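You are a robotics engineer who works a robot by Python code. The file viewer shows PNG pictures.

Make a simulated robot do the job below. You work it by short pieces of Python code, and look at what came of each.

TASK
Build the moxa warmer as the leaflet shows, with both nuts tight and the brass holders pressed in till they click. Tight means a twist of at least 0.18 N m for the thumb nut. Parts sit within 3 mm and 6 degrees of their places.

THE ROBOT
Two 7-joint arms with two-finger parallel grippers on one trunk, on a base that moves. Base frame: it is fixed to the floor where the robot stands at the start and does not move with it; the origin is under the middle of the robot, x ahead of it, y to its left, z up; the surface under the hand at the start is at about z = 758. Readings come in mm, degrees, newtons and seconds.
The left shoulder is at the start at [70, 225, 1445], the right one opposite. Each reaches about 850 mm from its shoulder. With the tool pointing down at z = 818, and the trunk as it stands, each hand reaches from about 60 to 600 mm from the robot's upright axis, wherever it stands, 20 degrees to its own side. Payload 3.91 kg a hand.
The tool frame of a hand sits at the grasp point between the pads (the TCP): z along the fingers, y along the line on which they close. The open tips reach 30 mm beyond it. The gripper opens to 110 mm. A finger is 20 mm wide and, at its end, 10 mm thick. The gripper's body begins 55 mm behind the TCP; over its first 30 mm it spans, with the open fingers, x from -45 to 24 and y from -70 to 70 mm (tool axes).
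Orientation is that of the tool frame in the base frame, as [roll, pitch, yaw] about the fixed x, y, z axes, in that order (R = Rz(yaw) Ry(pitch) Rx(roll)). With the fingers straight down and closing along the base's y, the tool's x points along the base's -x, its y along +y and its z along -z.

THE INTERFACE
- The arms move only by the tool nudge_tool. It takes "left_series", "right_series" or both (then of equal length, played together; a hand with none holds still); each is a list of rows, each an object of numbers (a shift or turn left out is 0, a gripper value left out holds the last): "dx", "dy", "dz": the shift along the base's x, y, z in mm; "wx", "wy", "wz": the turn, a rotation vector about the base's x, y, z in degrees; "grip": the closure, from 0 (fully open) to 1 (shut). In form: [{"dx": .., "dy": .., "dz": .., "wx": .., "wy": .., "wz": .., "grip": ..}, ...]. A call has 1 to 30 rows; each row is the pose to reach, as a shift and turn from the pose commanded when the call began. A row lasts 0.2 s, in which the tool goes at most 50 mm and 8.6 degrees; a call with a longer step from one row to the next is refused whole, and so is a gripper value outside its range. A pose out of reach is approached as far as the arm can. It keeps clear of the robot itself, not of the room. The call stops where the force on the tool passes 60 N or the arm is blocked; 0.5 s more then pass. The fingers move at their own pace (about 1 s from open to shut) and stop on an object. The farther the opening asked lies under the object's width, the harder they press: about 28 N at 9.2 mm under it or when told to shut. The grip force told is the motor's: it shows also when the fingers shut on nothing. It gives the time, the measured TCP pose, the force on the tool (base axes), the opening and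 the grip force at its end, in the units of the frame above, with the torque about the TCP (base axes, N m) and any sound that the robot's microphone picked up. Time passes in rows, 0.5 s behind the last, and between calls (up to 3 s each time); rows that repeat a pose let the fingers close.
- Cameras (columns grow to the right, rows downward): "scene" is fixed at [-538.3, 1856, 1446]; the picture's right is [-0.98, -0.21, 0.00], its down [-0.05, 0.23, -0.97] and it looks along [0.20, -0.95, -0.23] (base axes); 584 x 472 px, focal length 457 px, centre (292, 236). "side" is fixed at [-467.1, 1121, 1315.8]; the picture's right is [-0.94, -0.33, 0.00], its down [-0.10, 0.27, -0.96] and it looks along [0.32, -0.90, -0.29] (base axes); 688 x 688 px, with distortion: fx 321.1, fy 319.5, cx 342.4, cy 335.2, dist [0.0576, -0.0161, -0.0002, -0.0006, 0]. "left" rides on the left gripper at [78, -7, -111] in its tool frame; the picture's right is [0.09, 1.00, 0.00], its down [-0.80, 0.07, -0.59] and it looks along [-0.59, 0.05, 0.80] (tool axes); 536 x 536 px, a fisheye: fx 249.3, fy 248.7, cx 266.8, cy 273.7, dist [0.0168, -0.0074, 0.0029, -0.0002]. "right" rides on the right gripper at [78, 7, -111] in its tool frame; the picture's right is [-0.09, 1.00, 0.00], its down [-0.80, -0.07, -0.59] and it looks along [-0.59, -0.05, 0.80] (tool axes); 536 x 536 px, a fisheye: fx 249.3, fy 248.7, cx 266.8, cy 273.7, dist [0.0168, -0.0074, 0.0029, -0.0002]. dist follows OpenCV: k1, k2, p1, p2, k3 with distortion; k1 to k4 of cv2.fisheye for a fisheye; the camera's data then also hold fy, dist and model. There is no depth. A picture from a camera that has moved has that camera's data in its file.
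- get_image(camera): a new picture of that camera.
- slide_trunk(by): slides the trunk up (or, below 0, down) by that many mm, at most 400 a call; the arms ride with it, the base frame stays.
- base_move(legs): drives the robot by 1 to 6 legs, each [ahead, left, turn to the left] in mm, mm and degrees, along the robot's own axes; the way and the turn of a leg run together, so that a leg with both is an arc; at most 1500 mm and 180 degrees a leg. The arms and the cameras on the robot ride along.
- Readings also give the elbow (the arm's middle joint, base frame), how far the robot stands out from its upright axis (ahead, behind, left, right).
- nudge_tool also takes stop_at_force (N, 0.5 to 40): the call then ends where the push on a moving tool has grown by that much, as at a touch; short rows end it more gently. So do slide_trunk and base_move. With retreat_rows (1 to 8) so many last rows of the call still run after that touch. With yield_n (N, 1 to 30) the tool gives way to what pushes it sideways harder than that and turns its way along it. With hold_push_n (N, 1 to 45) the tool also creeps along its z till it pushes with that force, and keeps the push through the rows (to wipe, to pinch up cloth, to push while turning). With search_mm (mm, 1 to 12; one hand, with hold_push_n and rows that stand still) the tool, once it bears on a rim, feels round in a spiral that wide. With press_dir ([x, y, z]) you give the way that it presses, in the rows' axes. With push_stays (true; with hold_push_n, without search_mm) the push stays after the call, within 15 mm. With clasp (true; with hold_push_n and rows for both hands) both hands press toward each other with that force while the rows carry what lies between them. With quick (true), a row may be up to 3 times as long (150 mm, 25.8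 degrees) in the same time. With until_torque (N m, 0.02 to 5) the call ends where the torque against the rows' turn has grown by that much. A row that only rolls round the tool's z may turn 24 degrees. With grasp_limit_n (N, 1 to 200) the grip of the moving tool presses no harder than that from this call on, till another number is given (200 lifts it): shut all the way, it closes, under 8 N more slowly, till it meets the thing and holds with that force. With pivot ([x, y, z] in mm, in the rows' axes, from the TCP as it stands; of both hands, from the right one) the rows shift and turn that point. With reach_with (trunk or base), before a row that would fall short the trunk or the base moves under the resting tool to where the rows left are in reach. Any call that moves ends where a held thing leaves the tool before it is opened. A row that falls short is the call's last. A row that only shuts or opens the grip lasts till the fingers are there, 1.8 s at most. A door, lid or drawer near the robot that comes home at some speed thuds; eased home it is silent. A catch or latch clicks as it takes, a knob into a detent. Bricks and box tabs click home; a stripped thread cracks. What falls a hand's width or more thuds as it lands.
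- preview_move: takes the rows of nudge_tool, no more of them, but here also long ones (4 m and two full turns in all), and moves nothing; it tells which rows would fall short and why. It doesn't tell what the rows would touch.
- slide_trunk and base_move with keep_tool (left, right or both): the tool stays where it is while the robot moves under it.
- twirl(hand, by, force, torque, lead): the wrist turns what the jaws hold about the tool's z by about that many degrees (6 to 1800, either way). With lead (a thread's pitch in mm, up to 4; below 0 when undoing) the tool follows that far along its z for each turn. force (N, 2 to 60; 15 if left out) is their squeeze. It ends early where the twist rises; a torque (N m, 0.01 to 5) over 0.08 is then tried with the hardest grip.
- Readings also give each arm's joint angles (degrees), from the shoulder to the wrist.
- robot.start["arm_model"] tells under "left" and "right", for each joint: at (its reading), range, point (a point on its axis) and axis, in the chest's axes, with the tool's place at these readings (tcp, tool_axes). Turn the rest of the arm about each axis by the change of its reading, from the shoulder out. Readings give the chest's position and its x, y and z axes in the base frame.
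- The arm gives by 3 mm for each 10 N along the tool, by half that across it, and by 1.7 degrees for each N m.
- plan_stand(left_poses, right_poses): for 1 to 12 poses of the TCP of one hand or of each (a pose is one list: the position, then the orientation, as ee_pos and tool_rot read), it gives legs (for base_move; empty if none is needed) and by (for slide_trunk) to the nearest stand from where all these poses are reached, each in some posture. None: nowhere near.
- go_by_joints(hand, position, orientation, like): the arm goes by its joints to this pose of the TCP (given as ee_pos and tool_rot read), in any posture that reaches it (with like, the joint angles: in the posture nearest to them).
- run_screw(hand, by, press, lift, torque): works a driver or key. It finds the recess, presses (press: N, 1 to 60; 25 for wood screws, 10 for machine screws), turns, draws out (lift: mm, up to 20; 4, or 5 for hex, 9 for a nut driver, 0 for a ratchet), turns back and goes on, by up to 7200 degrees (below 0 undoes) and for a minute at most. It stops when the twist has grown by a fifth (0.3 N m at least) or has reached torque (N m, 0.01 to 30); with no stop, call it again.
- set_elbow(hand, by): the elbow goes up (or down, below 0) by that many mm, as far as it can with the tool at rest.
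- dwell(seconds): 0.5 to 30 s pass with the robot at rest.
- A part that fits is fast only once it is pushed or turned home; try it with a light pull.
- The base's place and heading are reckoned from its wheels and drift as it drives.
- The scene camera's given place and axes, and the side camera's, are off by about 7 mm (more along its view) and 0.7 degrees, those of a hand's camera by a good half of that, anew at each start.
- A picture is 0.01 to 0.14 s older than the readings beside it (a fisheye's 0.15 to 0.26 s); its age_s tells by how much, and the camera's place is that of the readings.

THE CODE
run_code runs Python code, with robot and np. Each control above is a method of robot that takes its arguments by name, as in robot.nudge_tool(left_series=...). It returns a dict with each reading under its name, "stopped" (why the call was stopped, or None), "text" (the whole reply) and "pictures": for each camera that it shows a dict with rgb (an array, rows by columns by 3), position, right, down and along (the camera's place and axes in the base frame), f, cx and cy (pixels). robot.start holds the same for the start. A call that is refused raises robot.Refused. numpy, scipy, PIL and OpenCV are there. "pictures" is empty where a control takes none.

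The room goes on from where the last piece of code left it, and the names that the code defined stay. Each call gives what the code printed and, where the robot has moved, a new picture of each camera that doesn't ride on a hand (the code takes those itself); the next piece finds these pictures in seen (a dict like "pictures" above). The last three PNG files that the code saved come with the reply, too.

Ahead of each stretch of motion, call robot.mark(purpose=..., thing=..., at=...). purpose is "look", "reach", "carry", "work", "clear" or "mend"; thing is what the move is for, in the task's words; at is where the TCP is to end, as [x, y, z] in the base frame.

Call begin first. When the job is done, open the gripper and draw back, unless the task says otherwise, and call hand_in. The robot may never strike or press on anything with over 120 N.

Request:
begin()

```text
The code runs in /workdir/runs/start0.
time: 0.0
left_ee_pos: [490.6, 278.1, 1093.0]
left_tool_rot: [180.0, -0.1, 179.9]
left_wrist_force: [-0.3, 0.7, 0.2]
left_wrist_torque: [0.02, 0.0, 0.01]
left_finger_gap: 109.9
left_finger_force: 0.1
left_joint angles: [80.2, 52.8, -92.5, 92.6, -79.9, -6.4, 129.3]
left_elbow: [262.8, 450.5, 1413.2]
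right_ee_pos: [466.2, -522.7, 1014.3]
right_tool_rot: [179.9, -0.2, 180.0]
right_wrist_force: [-0.1, -0.1, 0.9]
right_wrist_torque: [-0.01, -0.01, -0.03]
right_finger_gap: 110.2
right_finger_force: 0.1
right_joint angles: [18.4, 12.9, 37.7, 75.8, -10.0, -98.1, -29.6]
right_elbow: [176.3, -305.7, 1175.3]
trunk travel left (down, up): [-940.0, 0.0]
robot x, y, heading: [-0.4, -2.3, 0.2]
stands out: [551.0, 265.0, 520.0, 593.0]
chest position: [5.1, -0.0, 1445.4]
chest axes: [[1.0, 0.0, -0.004], [0.0, 1.0, 0.0002], [0.004, -0.0002, 1.0]]
at 0 s; pictures: scene, side
```

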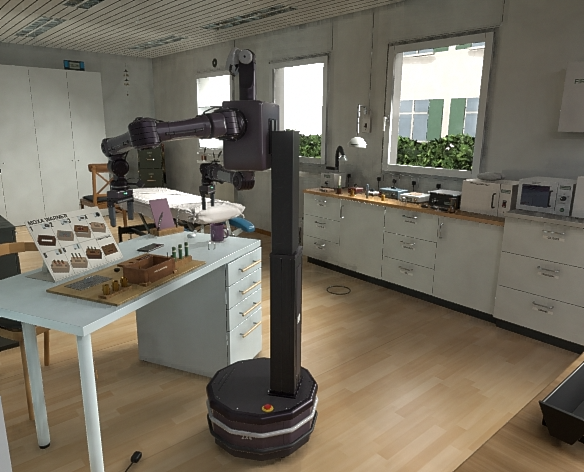

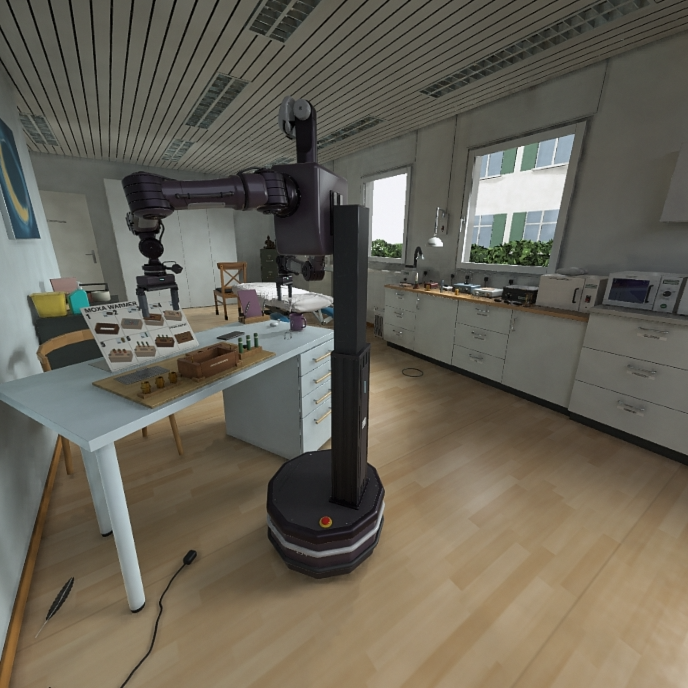

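```python
from PIL import Image
import cv2, json
print(robot.start.keys())
for c in ['left','right']:
    r=robot.get_image(camera=c)
    p=r['pictures'][c]
    print({k:v for k,v in p.items() if k!='rgb'})
    Image.fromarray(p['rgb']).resize((1072,1072),Image.LANCZOS).save(c+'.png')
p=robot.start['pictures']['side']
Image.fromarray(p['rgb']).crop((60,270,320,430)).resize((1300,800),Image.LANCZOS).save('s.png')
print(robot.start['arm_model'])
```

```text
dict_keys(['stopped', 'text', 'time', 'left_ee_pos', 'left_tool_rot', 'left_wrist_force', 'left_wrist_torque', 'left_finger_gap', 'left_finger_force', 'left_joint angles', 'left_elbow', 'right_ee_pos', 'right_tool_rot', 'right_wrist_force', 'right_wrist_torque', 'right_finger_gap', 'right_finger_force', 'right_joint angles', 'right_elbow', 'trunk travel left (down, up)', 'robot x, y, heading', 'stands out', 'chest position', 'chest axes', 'pictures', 'arm_model'])
{'position': array([ 410.5,  272.3, 1204.8]), 'right': array([-8.860e-02,  9.961e-01, -3.000e-04]), 'down': array([0.8007, 0.0715, 0.5947]), 'along': array([ 0.5925,  0.0525, -0.8039]), 'f': 249.3, 'cx': 266.8, 'cy': 273.7, 'fy': 248.7, 'dist': array([ 0.0168, -0.0074,  0.0029, -0.0002]), 'model': 'fisheye', 'age_s': 0.172}
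{'position': array([ 385.5, -516.9, 1125.9]), 'right': array([ 0.0894,  0.996 , -0.0015]), 'down': array([ 0.8014, -0.071 ,  0.5939]), 'along': array([ 0.5914, -0.0543, -0.8046]), 'f': 249.3, 'cx': 266.8, 'cy': 273.7, 'fy': 248.7, 'dist': array([ 0.0168, -0.0074,  0.0029, -0.0002]), 'model': 'fisheye', 'age_s': 0.223}
{'left': {'at': [80.23, 52.84, -92.48, 92.58, -79.86, -6.44, 129.33], 'range': [[-66.0, 170.0], [-23.0, 147.0], [-147.0, 147.0], [2.0, 144.0], [-84.0, 84.0], [-115.0, 115.0], [-172.0, 172.0]], 'point': [[64.3, 155.3, 0.4], [64.3, 225.3, 0.4], [117.9, 297.1, -8.6], [258.5, 452.3, -33.2], [485.0, 285.7, -83.7], [480.2, 279.1, -158.3], [480.5, 279.1, -213.3]], 'axis': [[0.0, -1.0, 0.0002], [0.1658, 0.0002, 0.9862], [-0.5957, -0.7969, 0.1003], [-0.1996, 0.0259, -0.9795], [-0.6301, -0.7689, 0.1081], [-0.7738, 0.6334, -0.0053], [-0.0067, 0.0002, 1.0]], 'slides': [False, False, False, False, False, False, False], 'tcp': [481.4, 279.1, -348.3], 'tool_axes': [[-1.0, -0.0005, -0.0067], [-0.0005, 1.0, -0.0002], [0.0067, -0.0002, -1.0]]}, 'right': {'at': [18.45, 12.9, 37.75, 75.82, -10.03, -98.15, -29.61], 'range': [[-66.0, 170.0], [-23.0, 147.0], [-147.0, 147.0], [2.0, 144.0], [-84.0, 84.0], [-115.0, 115.0], [-172.0, 172.0]], 'point': [[64.3, -154.7, 0.5], [64.3, -224.7, 0.5], [92.4, -244.8, -82.6], [172.0, -303.6, -268.9], [391.3, -485.5, -247.3], [455.8, -522.2, -236.2], [456.1, -522.2, -291.2]], 'axis': [[0.0, -1.0, 0.0002], [-0.9473, -0.0001, -0.3202], [0.3121, -0.2234, -0.9234], [-0.6365, -0.7708, -0.0287], [0.1299, -0.0705, -0.989], [-0.4943, -0.8693, -0.003], [0.0068, -0.0004, -1.0]], 'slides': [False, False, False, False, False, False, False], 'tcp': [457.1, -522.3, -426.2], 'tool_axes': [[-1.0, 0.0002, -0.0068], [0.0002, 1.0, -0.0004], [0.0068, -0.0004, -1.0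]]}}
at 0 s; pictures: left.png, right.png, s.png
```

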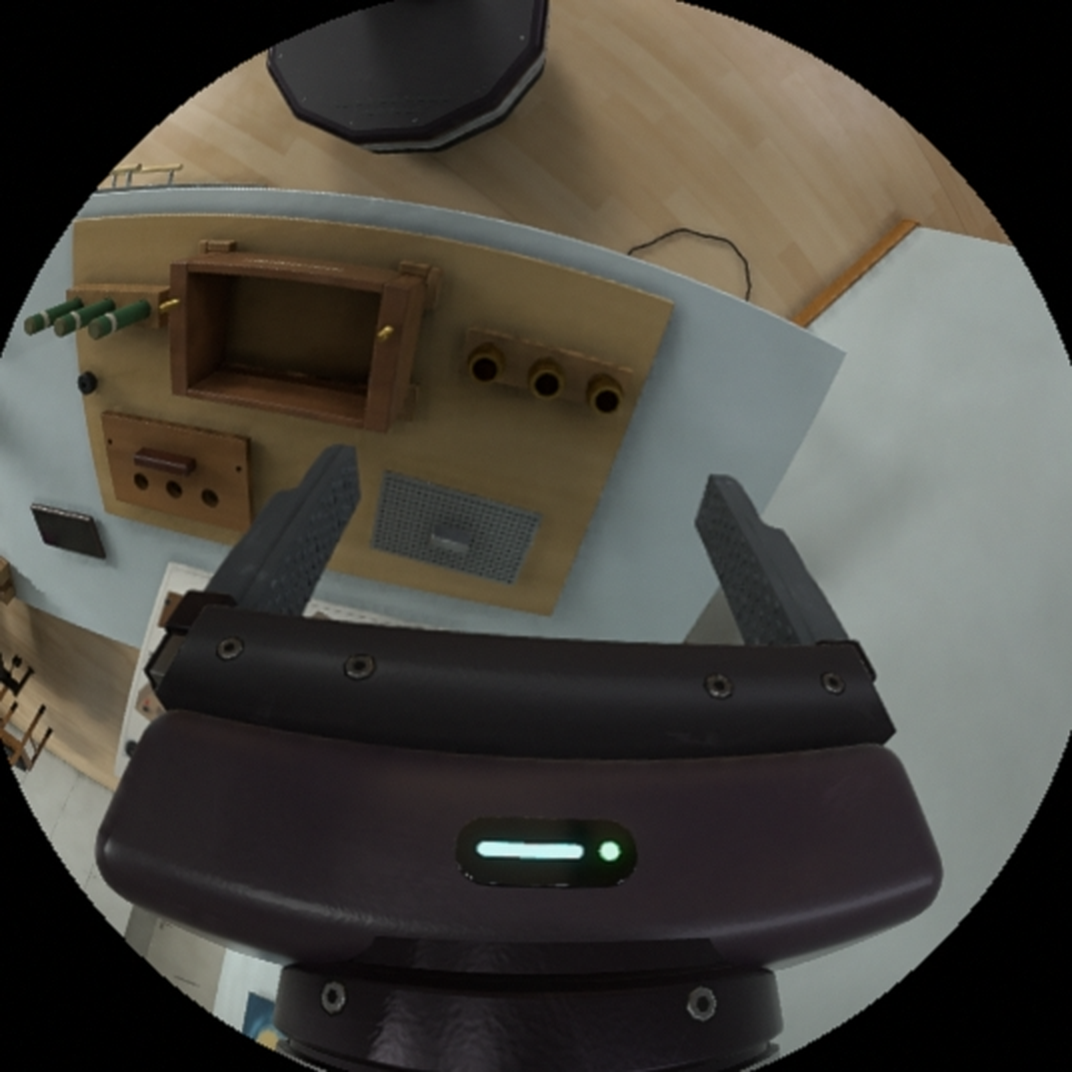

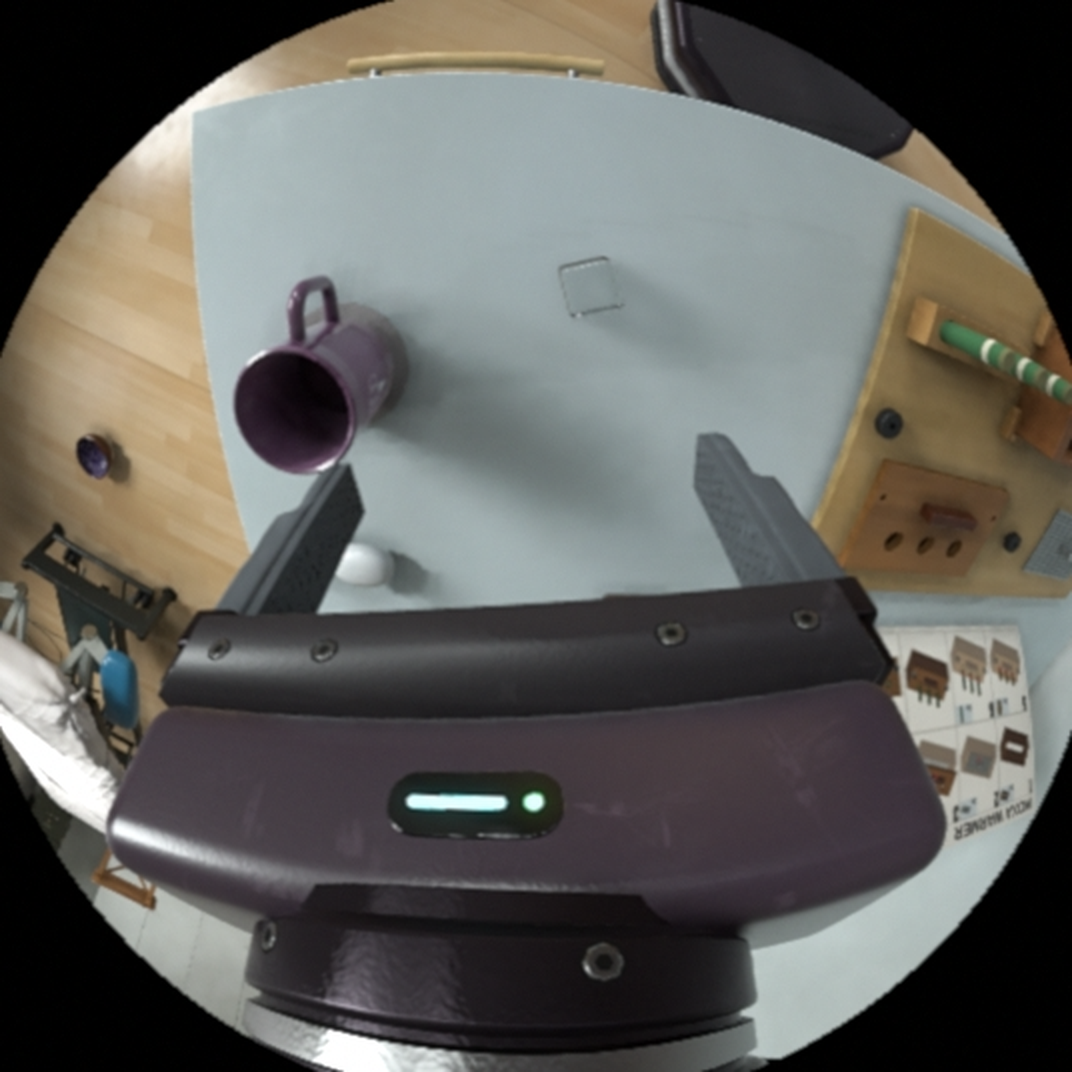

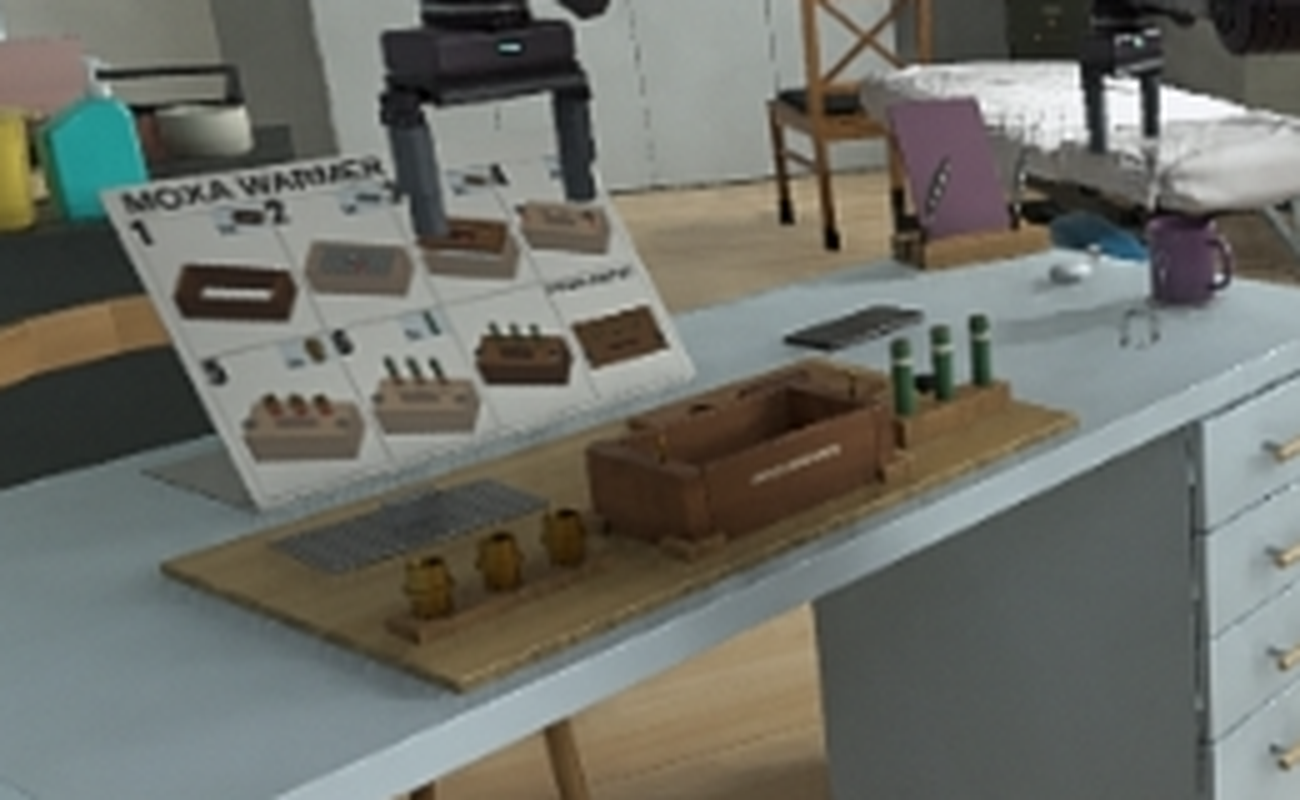

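```python
from scipy.spatial.transform import Rotation as Rot
def grab(c,n=1):
    ps=[robot.get_image(camera=c)['pictures'][c] for i in range(n)]
    p=dict(ps[-1]); p['rgb']=np.mean([q['rgb'].astype(float) for q in ps],0).round().astype(np.uint8)
    return p
def proj(p,P):
    P=np.asarray(P,float); sh=P.shape[:-1]; P=P.reshape(-1,3)-p['position']
    X=P@p['right'];Y=P@p['down'];Z=P@p['along']
    fy=p.get('fy',p['f']); d=p.get('dist',None)
    if p.get('model')=='fisheye':
        r=np.hypot(X,Y)+1e-9; th=np.arctan2(r,Z)
        td=th*(1+d[0]*th**2+d[1]*th**4+d[2]*th**6+d[3]*th**8)
        x=X/r*td;y=Y/r*td
    else:
        x=X/Z;y=Y/Z
        if d is not None:
            r2=x*x+y*y;k=1+d[0]*r2+d[1]*r2**2+d[4]*r2**3
            x,y=x*k+2*d[2]*x*y+d[3]*(r2+2*x*x),y*k+d[2]*(r2+2*y*y)+2*d[3]*x*y
    return np.stack([p['cx']+p['f']*x,p['cy']+fy*y],-1).reshape(*sh,2)
def ray(p,uv):
    fy=p.get('fy',p['f']); d=p.get('dist',None)
    x=(uv[0]-p['cx'])/p['f'];y=(uv[1]-p['cy'])/fy
    if p.get('model')=='fisheye':
        td=np.hypot(x,y)+1e-12;th=td
        for i in range(30): th=td/(1+d[0]*th**2+d[1]*th**4+d[2]*th**6+d[3]*th**8)
        v=np.array([x/td*np.sin(th),y/td*np.sin(th),np.cos(th)])
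    else:
        if d is not None:
            x,y=cv2.undistortPoints(np.array([[[x,y]]],float),np.eye(3),np.array(d,float))[0,0]
        v=np.array([x,y,1.])
    w=v[0]*np.array(p['right'])+v[1]*np.array(p['down'])+v[2]*np.array(p['along'])
    return w/np.linalg.norm(w)
def onz(p,uv,z):
    w=ray(p,uv);o=np.array(p['position']);return o+w*(z-o[2])/w[2]
def tri(obs):
    A=np.zeros((3,3));b=np.zeros(3)
    for p,uv in obs:
        w=ray(p,uv);M=np.eye(3)-np.outer(w,w);A+=M;b+=M@p['position']
    X=np.linalg.solve(A,b)
    return X.round(1),[ (proj(p,X)-uv).round(1).tolist() for p,uv in obs]
def crop(p,box,s,name,gam=1.0):
    im=p['rgb']
    if gam!=1: im=(255*(im/255.)**gam).astype(np.uint8)
    Image.fromarray(im).crop(box).resize((int((box[2]-box[0])*s),int((box[3]-box[1])*s)),Image.BICUBIC).save(name)
def ortho(p,z,xr,yr,s,name,grid=20,gam=1.0):
    # picture: up=+x, left=+y
    xs=np.arange(xr[1],xr[0],-1/s);ys=np.arange(yr[1],yr[0],-1/s)
    X,Y=np.meshgrid(xs,ys,indexing='ij')
    uv=proj(p,np.stack([X,Y,np.full_like(X,z)],-1)).astype(np.float32)
    im=cv2.remap(p['rgb'],uv[...,0],uv[...,1],cv2.INTER_CUBIC)
    if gam!=1: im=(255*(im/255.)**gam).astype(np.uint8)
    if grid:
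        ov=im.copy()
        for x in np.arange(np.ceil(xr[0]/grid)*grid,xr[1],grid):
            r=int(round((xr[1]-x)*s));cv2.line(ov,(0,r),(im.shape[1],r),(0,255,255),1)
        for y in np.arange(np.ceil(yr[0]/grid)*grid,yr[1],grid):
            c=int(round((yr[1]-y)*s));cv2.line(ov,(c,0),(c,im.shape[0]),(0,255,255),1)
        im=cv2.addWeighted(im,.78,ov,.22,0)
        for x in np.arange(np.ceil(xr[0]/grid)*grid,xr[1],grid):
            r=int(round((xr[1]-x)*s));cv2.putText(im,str(int(x)),(0,r),0,.4,(255,255,255),1)
        for y in np.arange(np.ceil(yr[0]/grid)*grid,yr[1],grid):
            c=int(round((yr[1]-y)*s));cv2.putText(im,str(int(y)),(c,12),0,.4,(255,255,255),1)
    if name: Image.fromarray(im).save(name)
    return im
S0=grab('scene',8);D0=grab('side',8);L0=grab('left',6);R0=grab('right',6)
crop(S0,(15,195,215,315),7,'a.png')
crop(D0,(75,295,205,380),10,'b.png')
ortho(L0,765,(260,680),(-220,440),2,'c.png',gam=.8)
```

```text
at 0 s; pictures: a.png, b.png, c.png
```

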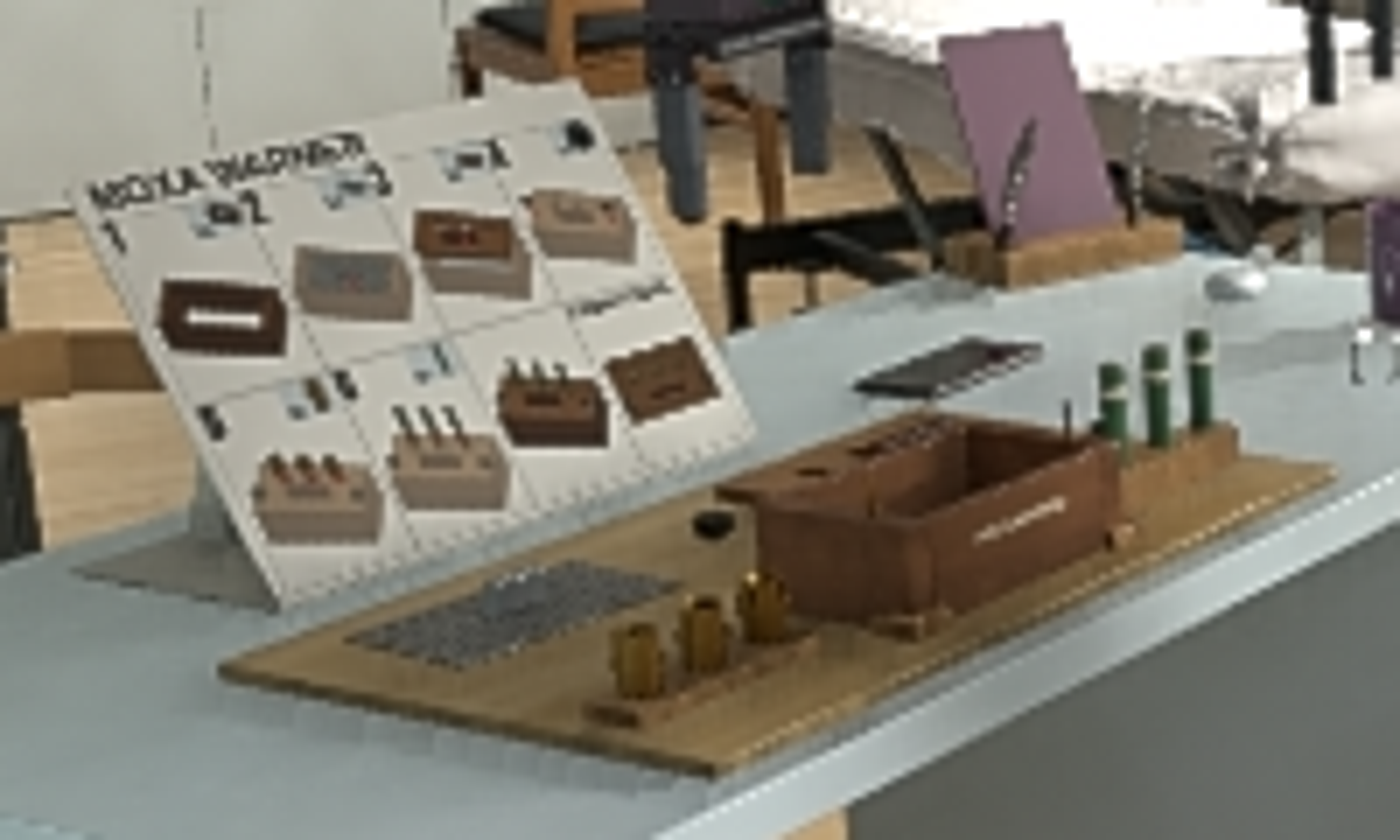

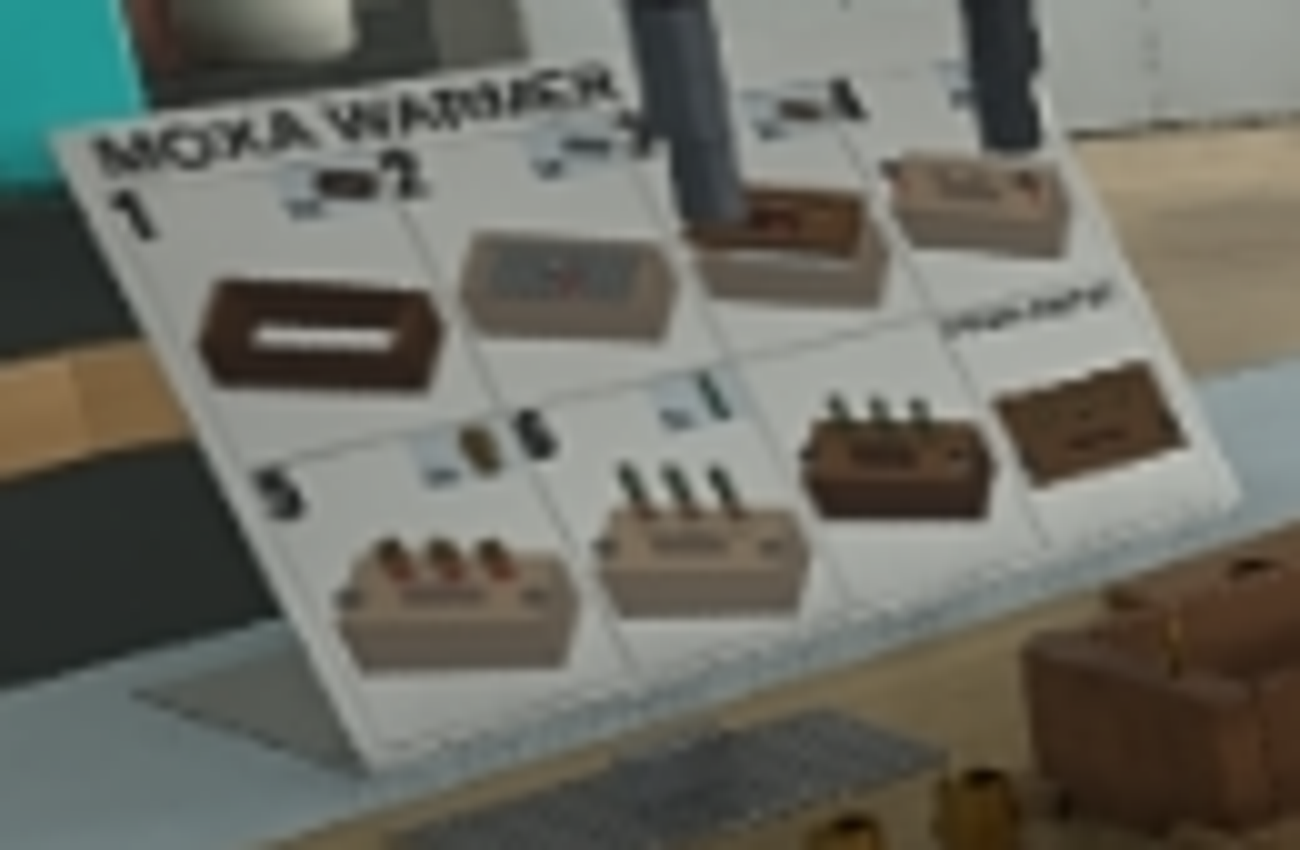

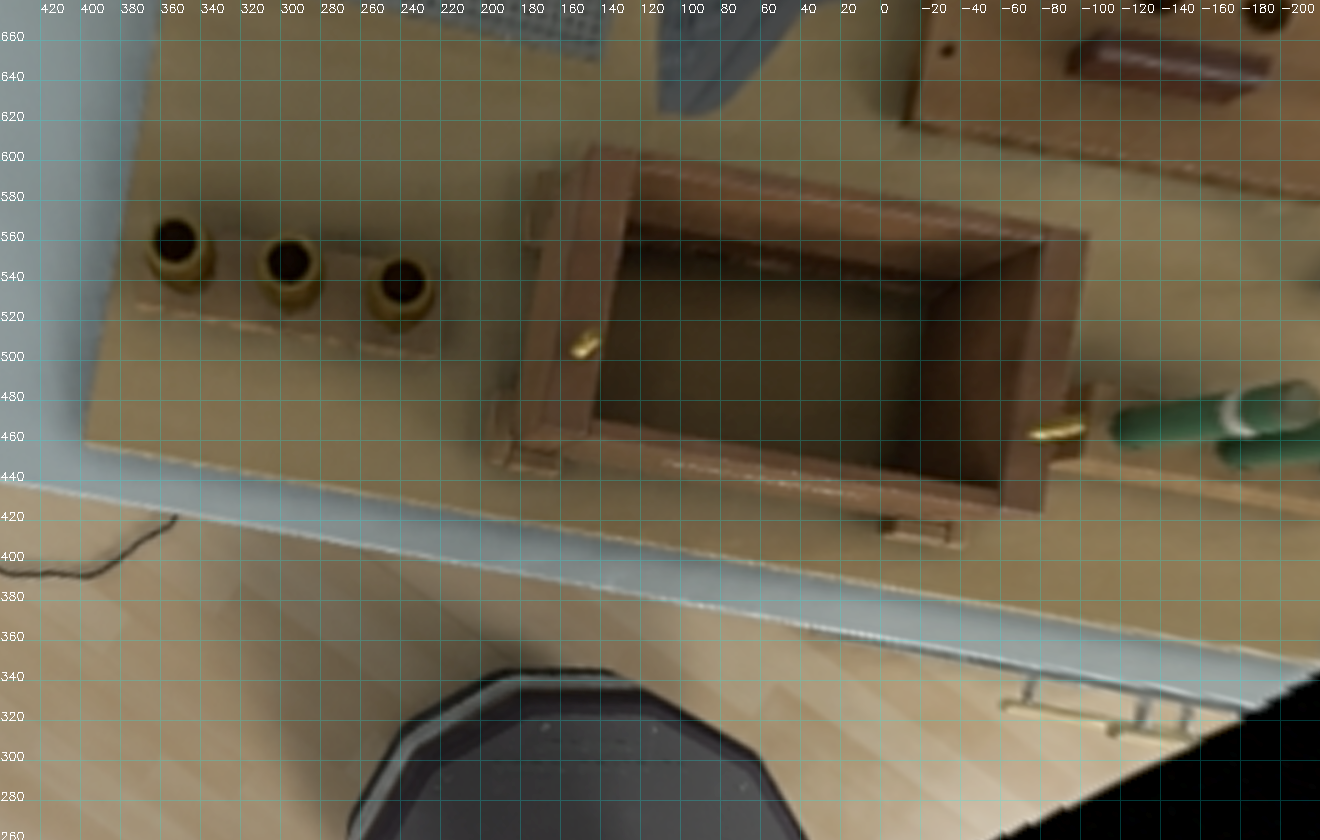

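```python
ortho(L0,765,(320,900),(-320,440),1.8,'a.png',gam=.8)
ortho(R0,765,(320,900),(-320,440),1.8,'b.png',gam=.8)
crop(L0,(0,90,340,320),4,'c.png',gam=.75)
```

```text
at 0 s; pictures: a.png, b.png, c.png
```

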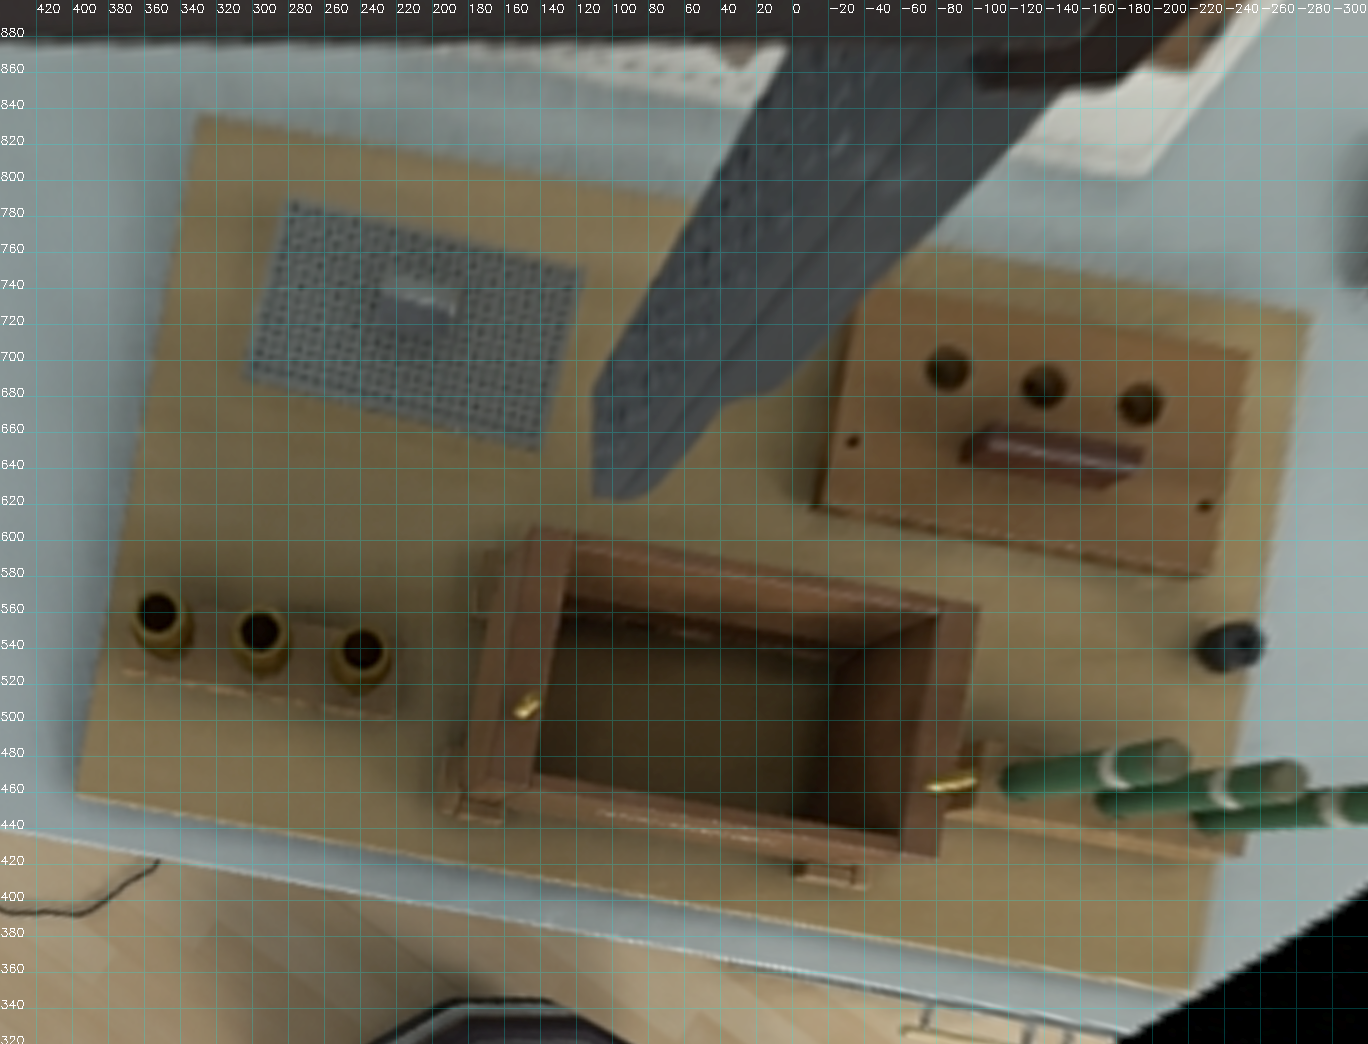

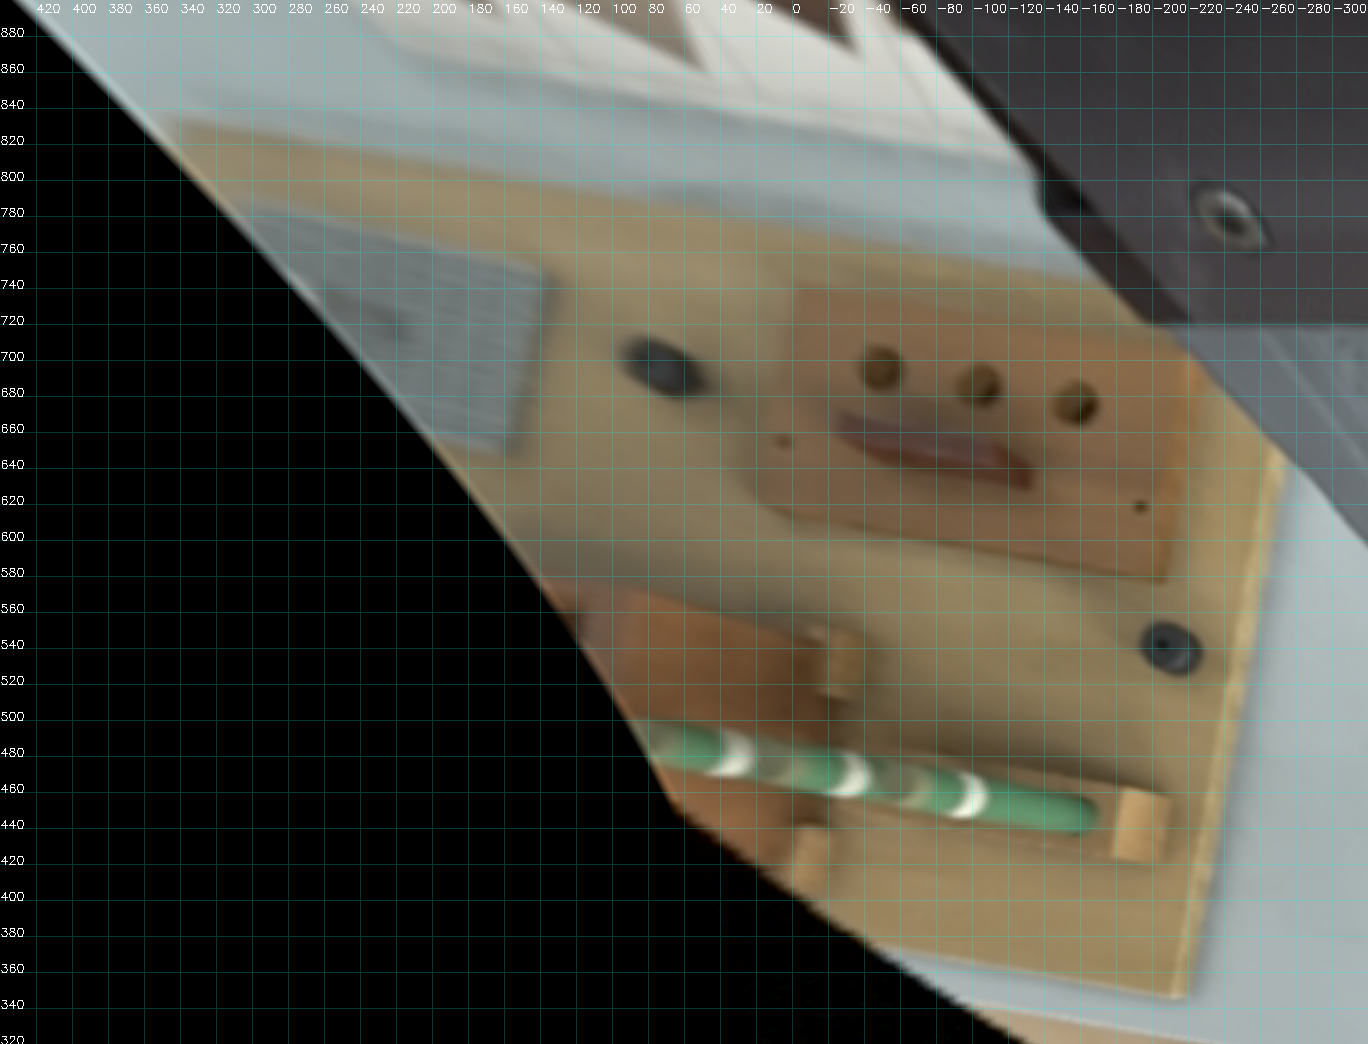

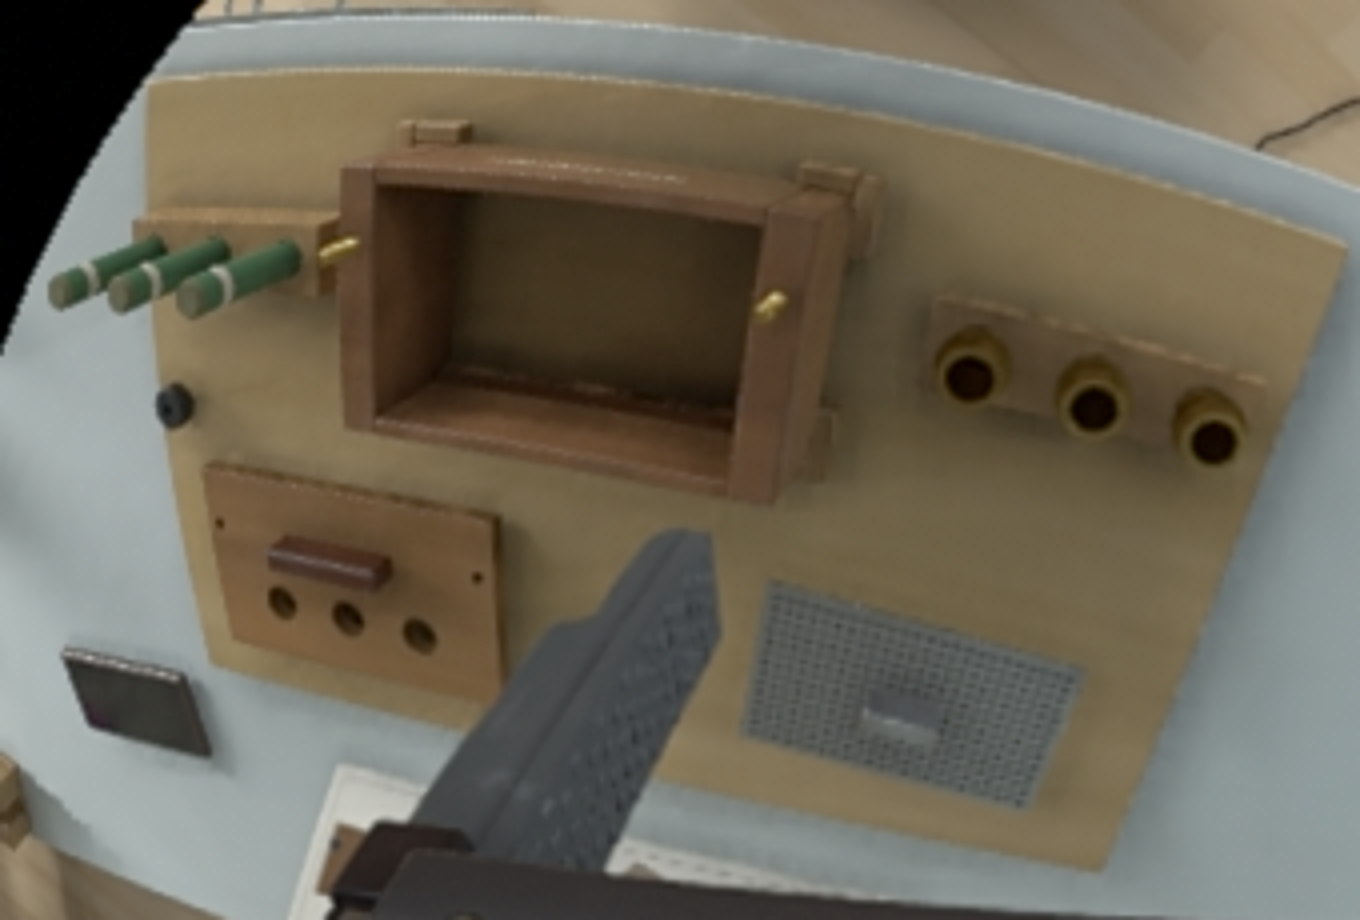

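```python
def o2p(p,c,r,z=765,xr=(320,900),yr=(-320,440),s=1.8):
    return proj(p,[xr[1]-r/s,yr[1]-c/s,z])
pairs={'lidhole1':((948,368),(881,368)),'lidhole2':((1044,386),(978,386)),'lidhole3':((1141,404),(1076,402)),
'studholeL':((852,441),(783,441)),'studholeR':((1205,506),(1140,507)),'nutR':((1243,644),(1162,644)),
'matFL':((200,115),(175,120)),'matNR':((1195,992),(1170,996)),'meshFR':((583,268),(548,274)),'meshNR':((540,453),(510,455)),
'stick1top':((1170,760),(660,742)),'stick2top':((1284,780),(775,765))}
for k,(a,b) in pairs.items(): print(k,tri([(L0,o2p(L0,*a)),(R0,o2p(R0,*b))]))
print('drawer corner',onz(D0,(303,456),0),onz(D0,(228,434),0),onz(S0,(140,360),0),onz(S0,(262,353),0),onz(S0,(229,378),0))
print('leg',onz(D0,(137,608),0))
# box
def Lc(c,r): return (c/4-.5,90+r/4-.5)
def Sc(c,r): return (15+c/7-.5,195+r/7-.5)
def Dc(c,r): return (60+c/5-.5,270+r/5-.5)
print('box FL',tri([(L0,Lc(772,503)),(S0,Sc(758,505)),(D0,Dc(587,448))]))
print('box NL',tri([(L0,Lc(815,218)),(S0,Sc(908,535)),(D0,Dc(686,478))]))
print('box NR',tri([(L0,Lc(342,168)),(S0,Sc(1118,445)),(D0,Dc(890,402))]))
print('studR top',tri([(L0,Lc(322,256)),(S0,Sc(1067,402)),(D0,Dc(852,372))]))
print('holder3 top',tri([(L0,Lc(1213,441)),(S0,Sc(638,626)),(D0,Dc(428,561))]))
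print('holder1 top',tri([(L0,Lc(969,377)),(S0,Sc(766,577)),(D0,Dc(565,512))]))
print('leaf TL',tri([(S0,Sc(68,188)),(D0,Dc(101,191))]),'BL',tri([(S0,Sc(282,610)),(D0,Dc(260,511))]))
print('leaf BR',tri([(S0,Sc(758,432)),(D0,Dc(696,374)),(L0,Lc(337,765))]))
print(robot.plan_stand(left_poses=[[718,215,800,180,0,170],[490,75,820,180,0,170],[550,345,810,180,0,170],[690,65,800,180,0,170]],right_poses=[[640,-110,820,180,0,170],[540,-220,800,180,0,170],[450,-170,870,180,0,170],[490,75,900,180,0,170]]))
```

```text
lidhole1 (array([682.3, -71.4, 782.7]), [[0.1, -0.7], [-0.0, 0.7]])
lidhole2 (array([ 672.9, -122.6,  782.6]), [[0.1, -0.6], [-0.0, 0.7]])
lidhole3 (array([ 663.9, -174.7,  782.5]), [[0.1, -0.4], [-0.0, 0.5]])
studholeL (array([643.3, -20.2, 783.1]), [[0.1, -0.7], [-0.0, 0.6]])
studholeR (array([ 608.9, -208.5,  782.5]), [[0.1, -0.7], [-0.0, 0.8]])
nutR (array([ 534.3, -224. ,  786.8]), [[0.0, -0.6], [-0.1, 0.8]])
matFL (array([826.9, 328. , 772.2]), [[0.1, -0.6], [0.0, 0.5]])
matNR (array([ 348.7, -216.2,  772. ]), [[-0.1, -0.5], [-0.1, 0.7]])
meshFR (array([741. , 120.2, 774.7]), [[0.2, -0.9], [-0.0, 0.8]])
meshNR (array([642.8, 142.7, 773. ]), [[0.1, -0.5], [-0.0, 0.4]])
stick1top (array([460.2, -95.8, 868.7]), [[-0.0, -1.0], [-0.1, 1.0]])
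stick2top (array([ 451.2, -142.9,  869.7]), [[-0.0, -1.1], [-0.2, 1.3]])
drawer corner [ 344.6672241  -433.20367206    0.        ] [ 946.61423003 -479.69111425    0.        ] [ 957.39411969 -518.01093351    0.        ] [ 225.26406711 -768.89696219    0.        ] [ 332.57149428 -434.29649742    0.        ]
leg [539.32465159 532.38312493   0.        ]
box FL (array([569.5, 173.7, 851.6]), [[2.5, 1.2], [-0.8, 1.2], [2.1, -1.6]])
box NL (array([458.7, 190.4, 845.8]), [[2.5, 1.2], [-0.6, 1.1], [1.7, -1.6]])
box NR (array([421.7, -10.1, 847.6]), [[1.9, -0.1], [-0.8, 0.9], [1.3, -1.5]])
studR top (array([452.9,  -2.6, 875.9]), [[1.7, -0.4], [-0.9, 1.2], [1.3, -1.7]])
holder3 top (array([538.9, 344.6, 832.5]), [[2.6, 2.1], [-0.6, 1.9], [2.6, -2.1]])
holder1 top (array([520.2, 247.1, 832.3]), [[2.3, 1.2], [-0.7, 1.4], [2.0, -1.8]])
leaf TL (array([ 975.8,  231.9, 1044.5]), [[0.1, 1.2], [-0.2, -1.3]]) BL (array([838.2, 259.2, 793. ]), [[0.4, 1.3], [-0.4, -1.3]])
leaf BR (array([ 783.2, -164.5,  788.9]), [[-0.1, 1.2], [1.2, -1.7], [2.0, 0.6]])
{'stopped': None, 'text': 'legs: [[300.0, 0.0, 0.0]]\nby: -100.0', 'legs': [[300.0, 0.0, 0.0]], 'by': -100.0, 'pictures': {}}
at 0 s; pictures: scene, side
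```

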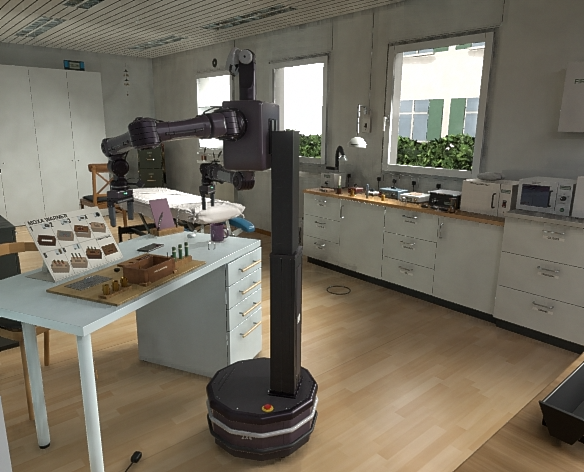

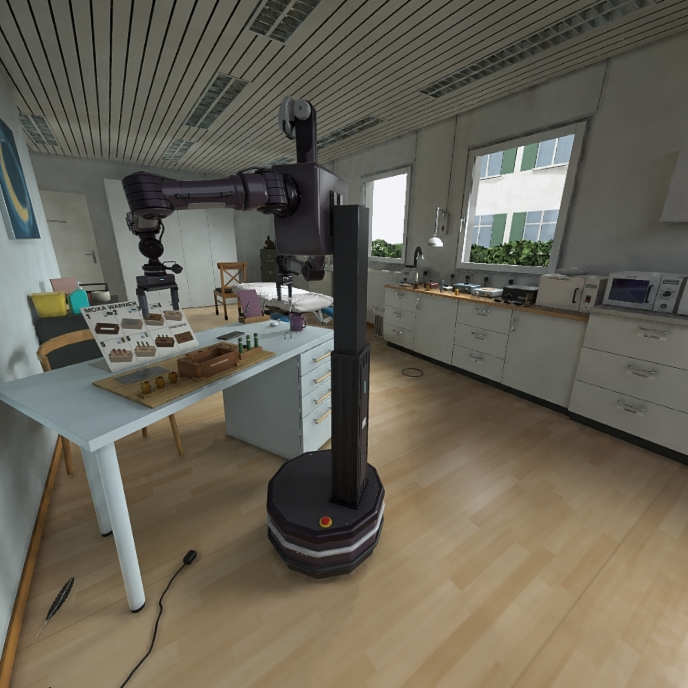

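```python
print('folder',tri([(S0,Sc(940,38)),(D0,Dc(886,103))]),tri([(S0,Sc(1060,25)),(D0,Dc(974,97))]),tri([(S0,Sc(1008,285)),(D0,Dc(922,268))]))
print('mug',tri([(R0,(147,204)),(D0,Dc(1180,218))]))
AM=robot.start['arm_model']
def fk(h,q):
    m=AM[h];R=np.eye(3);t=np.zeros(3);pts=[]
    for i in range(7):
        a=np.array(m['axis'][i]);a=a/np.linalg.norm(a);p=np.array(m['point'][i])
        pts.append(R@p+t)
        Ri=Rot.from_rotvec(a*np.radians(q[i]-m['at'][i])).as_matrix()
        t=t+R@(p-Ri@p);R=R@Ri
    return R@np.array(m['tcp'])+t,R@np.array(m['tool_axes']).T,np.array(pts)
from scipy.optimize import least_squares
def RM(rpy): return Rot.from_euler('xyz',rpy,degrees=True).as_matrix()
def ik(h,P,Rt,chest,q0):
    rg=np.array(AM[h]['range']);mid=rg.mean(1);hw=(rg[:,1]-rg[:,0])/2
    def f(q):
        p,R,_=fk(h,q)
        return np.r_[p+chest-P,Rot.from_matrix(R@Rt.T).as_rotvec()*300,((q-mid)/hw)**3*1.0]
    s=least_squares(f,np.clip(q0,rg[:,0]+1,rg[:,1]-1),bounds=(rg[:,0],rg[:,1]),max_nfev=60)
    return s.x.round(0),np.linalg.norm(s.fun[:6]).round(1)
PL=[[712,215,800],[490,80,820],[490,80,930],[540,345,820],[690,60,800],[490,170,880],[500,30,930]]
PR=[[630,-115,820],[534,-224,800],[445,-190,870],[470,80,880],[520,130,980],[455,-15,880]]
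for chest in ([205,50,1325],[165,50,1295]):
    print(chest)
    for h,PP in (('left',PL),('right',PR)):
        q=np.array(robot.start[h+'_joint angles'])
        for P in PP:
            q,e=ik(h,np.array(P),RM([180,0,170]),np.array(chest),q);print(h,P,q,e,(fk(h,q)[2][3]+chest).round())
```

```text
folder (array([ 872.5, -621.2, 1005.4]), [[0.0, 1.1], [-0.0, -1.0]]) (array([ 823.3, -742.3,  999.5]), [[0.0, 1.1], [-0.0, -1.0]]) (array([ 772.2, -527.5,  815.1]), [[0.2, 1.0], [-0.2, -1.0]])
mug (array([ 468.6, -660.1,  868.8]), [[4.1, 4.7], [1.2, -0.0]])
[205, 50, 1325]
left [712, 215, 800] [ 61.  25. -92.  60. -64. -16. 112.] 0.0 [ 515.  384. 1190.]
left [490, 80, 820] [  55.   20. -102.   99.  -71.  -35.  156.] 0.0 [ 504.  360. 1157.]
left [490, 80, 930] [ 68.  22. -97. 115. -84. -24. 172.] 7.7 [ 534.  369. 1217.]
left [540, 345, 820] [ 43.  65. -82. 104. -59. -26. 110.] 0.0 [ 370.  539. 1222.]
left [690, 60, 800] [ 54.   3. -80.  48. -69. -30. 115.] 0.0 [ 515.  271. 1152.]
left [490, 170, 880] [  70.   38. -109.  119.  -69.  -28.  158.] 0.0 [ 500.  445. 1235.]
left [500, 30, 930] [ 68.  12. -96. 105. -84. -22. 172.] 11.0 [ 545.  318. 1213.]
right [630, -115, 820] [ -2.   1. -14.  93.  22. -91.   2.] 0.0 [ 279. -175. 1025.]
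right [534, -224, 800] [-19.  -4.   4. 105.  30. -85. -25.] 0.0 [ 192. -155. 1036.]
right [445, -190, 870] [-37.   9. -11. 128.  49. -91. -24.] 0.0 [ 107. -218. 1076.]
right [470, 80, 880] [  -3.   10.  -57.  110.   15. -100.   52.] 0.0 [ 266. -210. 1027.]
right [520, 130, 980] [   5.   -6.  -50.  108.    0. -115.   61.] 3.4 [ 309. -128. 1031.]
right [455, -15, 880] [-14.  22. -49. 122.  28. -98.  35.] 0.0 [ 214. -273. 1047.]
[165, 50, 1295]
left [712, 215, 800] [ 68.  20. -97.  52. -66.  -8. 112.] 0.0 [ 496.  359. 1186.]
left [490, 80, 820] [  66.   19. -106.   99.  -70.  -25.  159.] 0.0 [ 492.  355. 1173.]
left [490, 80, 930] [ 78.  21. -98. 113. -83. -15. 172.] 0.0 [ 510.  364. 1234.]
left [540, 345, 820] [ 58.  62. -92. 102. -62. -20. 115.] 0.0 [ 364.  531. 1211.]
left [690, 60, 800] [ 62.  -1. -85.  39. -70. -21. 115.] 0.0 [ 495.  250. 1157.]
left [490, 170, 880] [  80.   36. -112.  117.  -68.  -19.  159.] 0.0 [ 478.  437. 1245.]
left [500, 30, 930] [ 77.  11. -97. 103. -84. -15. 172.] 1.6 [ 520.  313. 1227.]
right [630, -115, 820] [  6.   1. -15.  89.  27. -95.  -2.] 0.0 [ 281. -175.  999.]
right [534, -224, 800] [-12.   1.  -0. 104.  37. -92. -26.] 0.0 [ 188. -180.  998.]
right [445, -190, 870] [ -29.   14.  -11.  129.   41. -100.  -14.] 0.0 [ 106. -244. 1030.]
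right [470, 80, 880] [   1.    6.  -53.  109.   16. -106.   47.] 0.0 [ 248. -190.  996.]
right [520, 130, 980] [   9.  -10.  -46.  104.    0. -115.   56.] 19.0 [ 290. -109. 1009.]
right [455, -15, 880] [ -10.   17.  -43.  122.   21. -104.   35.] 0.0 [ 194. -249. 1006.]
at 0 s; pictures: none, as the robot has not moved
```

```python
def show(r):
    global ST
    ST=r
    for k in ['stopped','time']: print(k,r.get(k))
    for h in ('left','right'):
        print(h,r[h+'_ee_pos'],r[h+'_tool_rot'],'F',r[h+'_wrist_force'],'T',r[h+'_wrist_torque'],'gap',r[h+'_finger_gap'],r[h+'_finger_force'],'q',r[h+'_joint angles'])
robot.mark(purpose='reach',thing='moxa warmer parts',at=[690,328,1093])
r=robot.base_move(legs=[[200,50,0]]);show(r);print(r['text'])
L1=grab('left',4);R1=grab('right',4)
crop(L1,(0,0,536,536),2,'a.png',.8);crop(R1,(0,0,536,536),2,'b.png',.8)
```

```text
stopped None
time 2.6
left [682.9, 331.7, 1092.0] [179.9, -0.1, -179.5] F [0.3, -0.1, 0.6] T [-0.02, -0.04, -0.05] gap 109.9 0.0 q [80.3, 52.8, -92.5, 92.6, -80.0, -6.4, 129.3]
right [664.9, -471.4, 1014.9] [179.9, -0.1, -179.7] F [-0.3, 0.5, -0.1] T [-0.02, 0.0, 0.0] gap 110.2 0.1 q [18.5, 12.9, 37.8, 75.9, -10.0, -98.2, -29.6]
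time: 2.6
left_ee_pos: [682.9, 331.7, 1092.0]
left_tool_rot: [179.9, -0.1, -179.5]
left_wrist_force: [0.3, -0.1, 0.6]
left_wrist_torque: [-0.02, -0.04, -0.05]
left_finger_gap: 109.9
left_finger_force: 0.0
left_joint angles: [80.3, 52.8, -92.5, 92.6, -80.0, -6.4, 129.3]
left_elbow: [458.1, 503.6, 1410.9]
right_ee_pos: [664.9, -471.4, 1014.9]
right_tool_rot: [179.9, -0.1, -179.7]
right_wrist_force: [-0.3, 0.5, -0.1]
right_wrist_torque: [-0.02, 0.0, 0.0]
right_finger_gap: 110.2
right_finger_force: 0.1
right_joint angles: [18.5, 12.9, 37.8, 75.9, -10.0, -98.2, -29.6]
right_elbow: [375.0, -255.8, 1174.4]
trunk travel left (down, up): [-940.0, 0.0]
robot x, y, heading: [195.6, 48.1, 0.2]
stands out: [552.0, 265.0, 521.0, 593.0]
chest position: [202.0, 48.8, 1445.5]
chest axes: [[1.0, 0.007, -0.0047], [-0.007, 1.0, 0.0], [0.0047, 0.0, 1.0]]
at 3 s; pictures: scene, side, a.png, b.png
```

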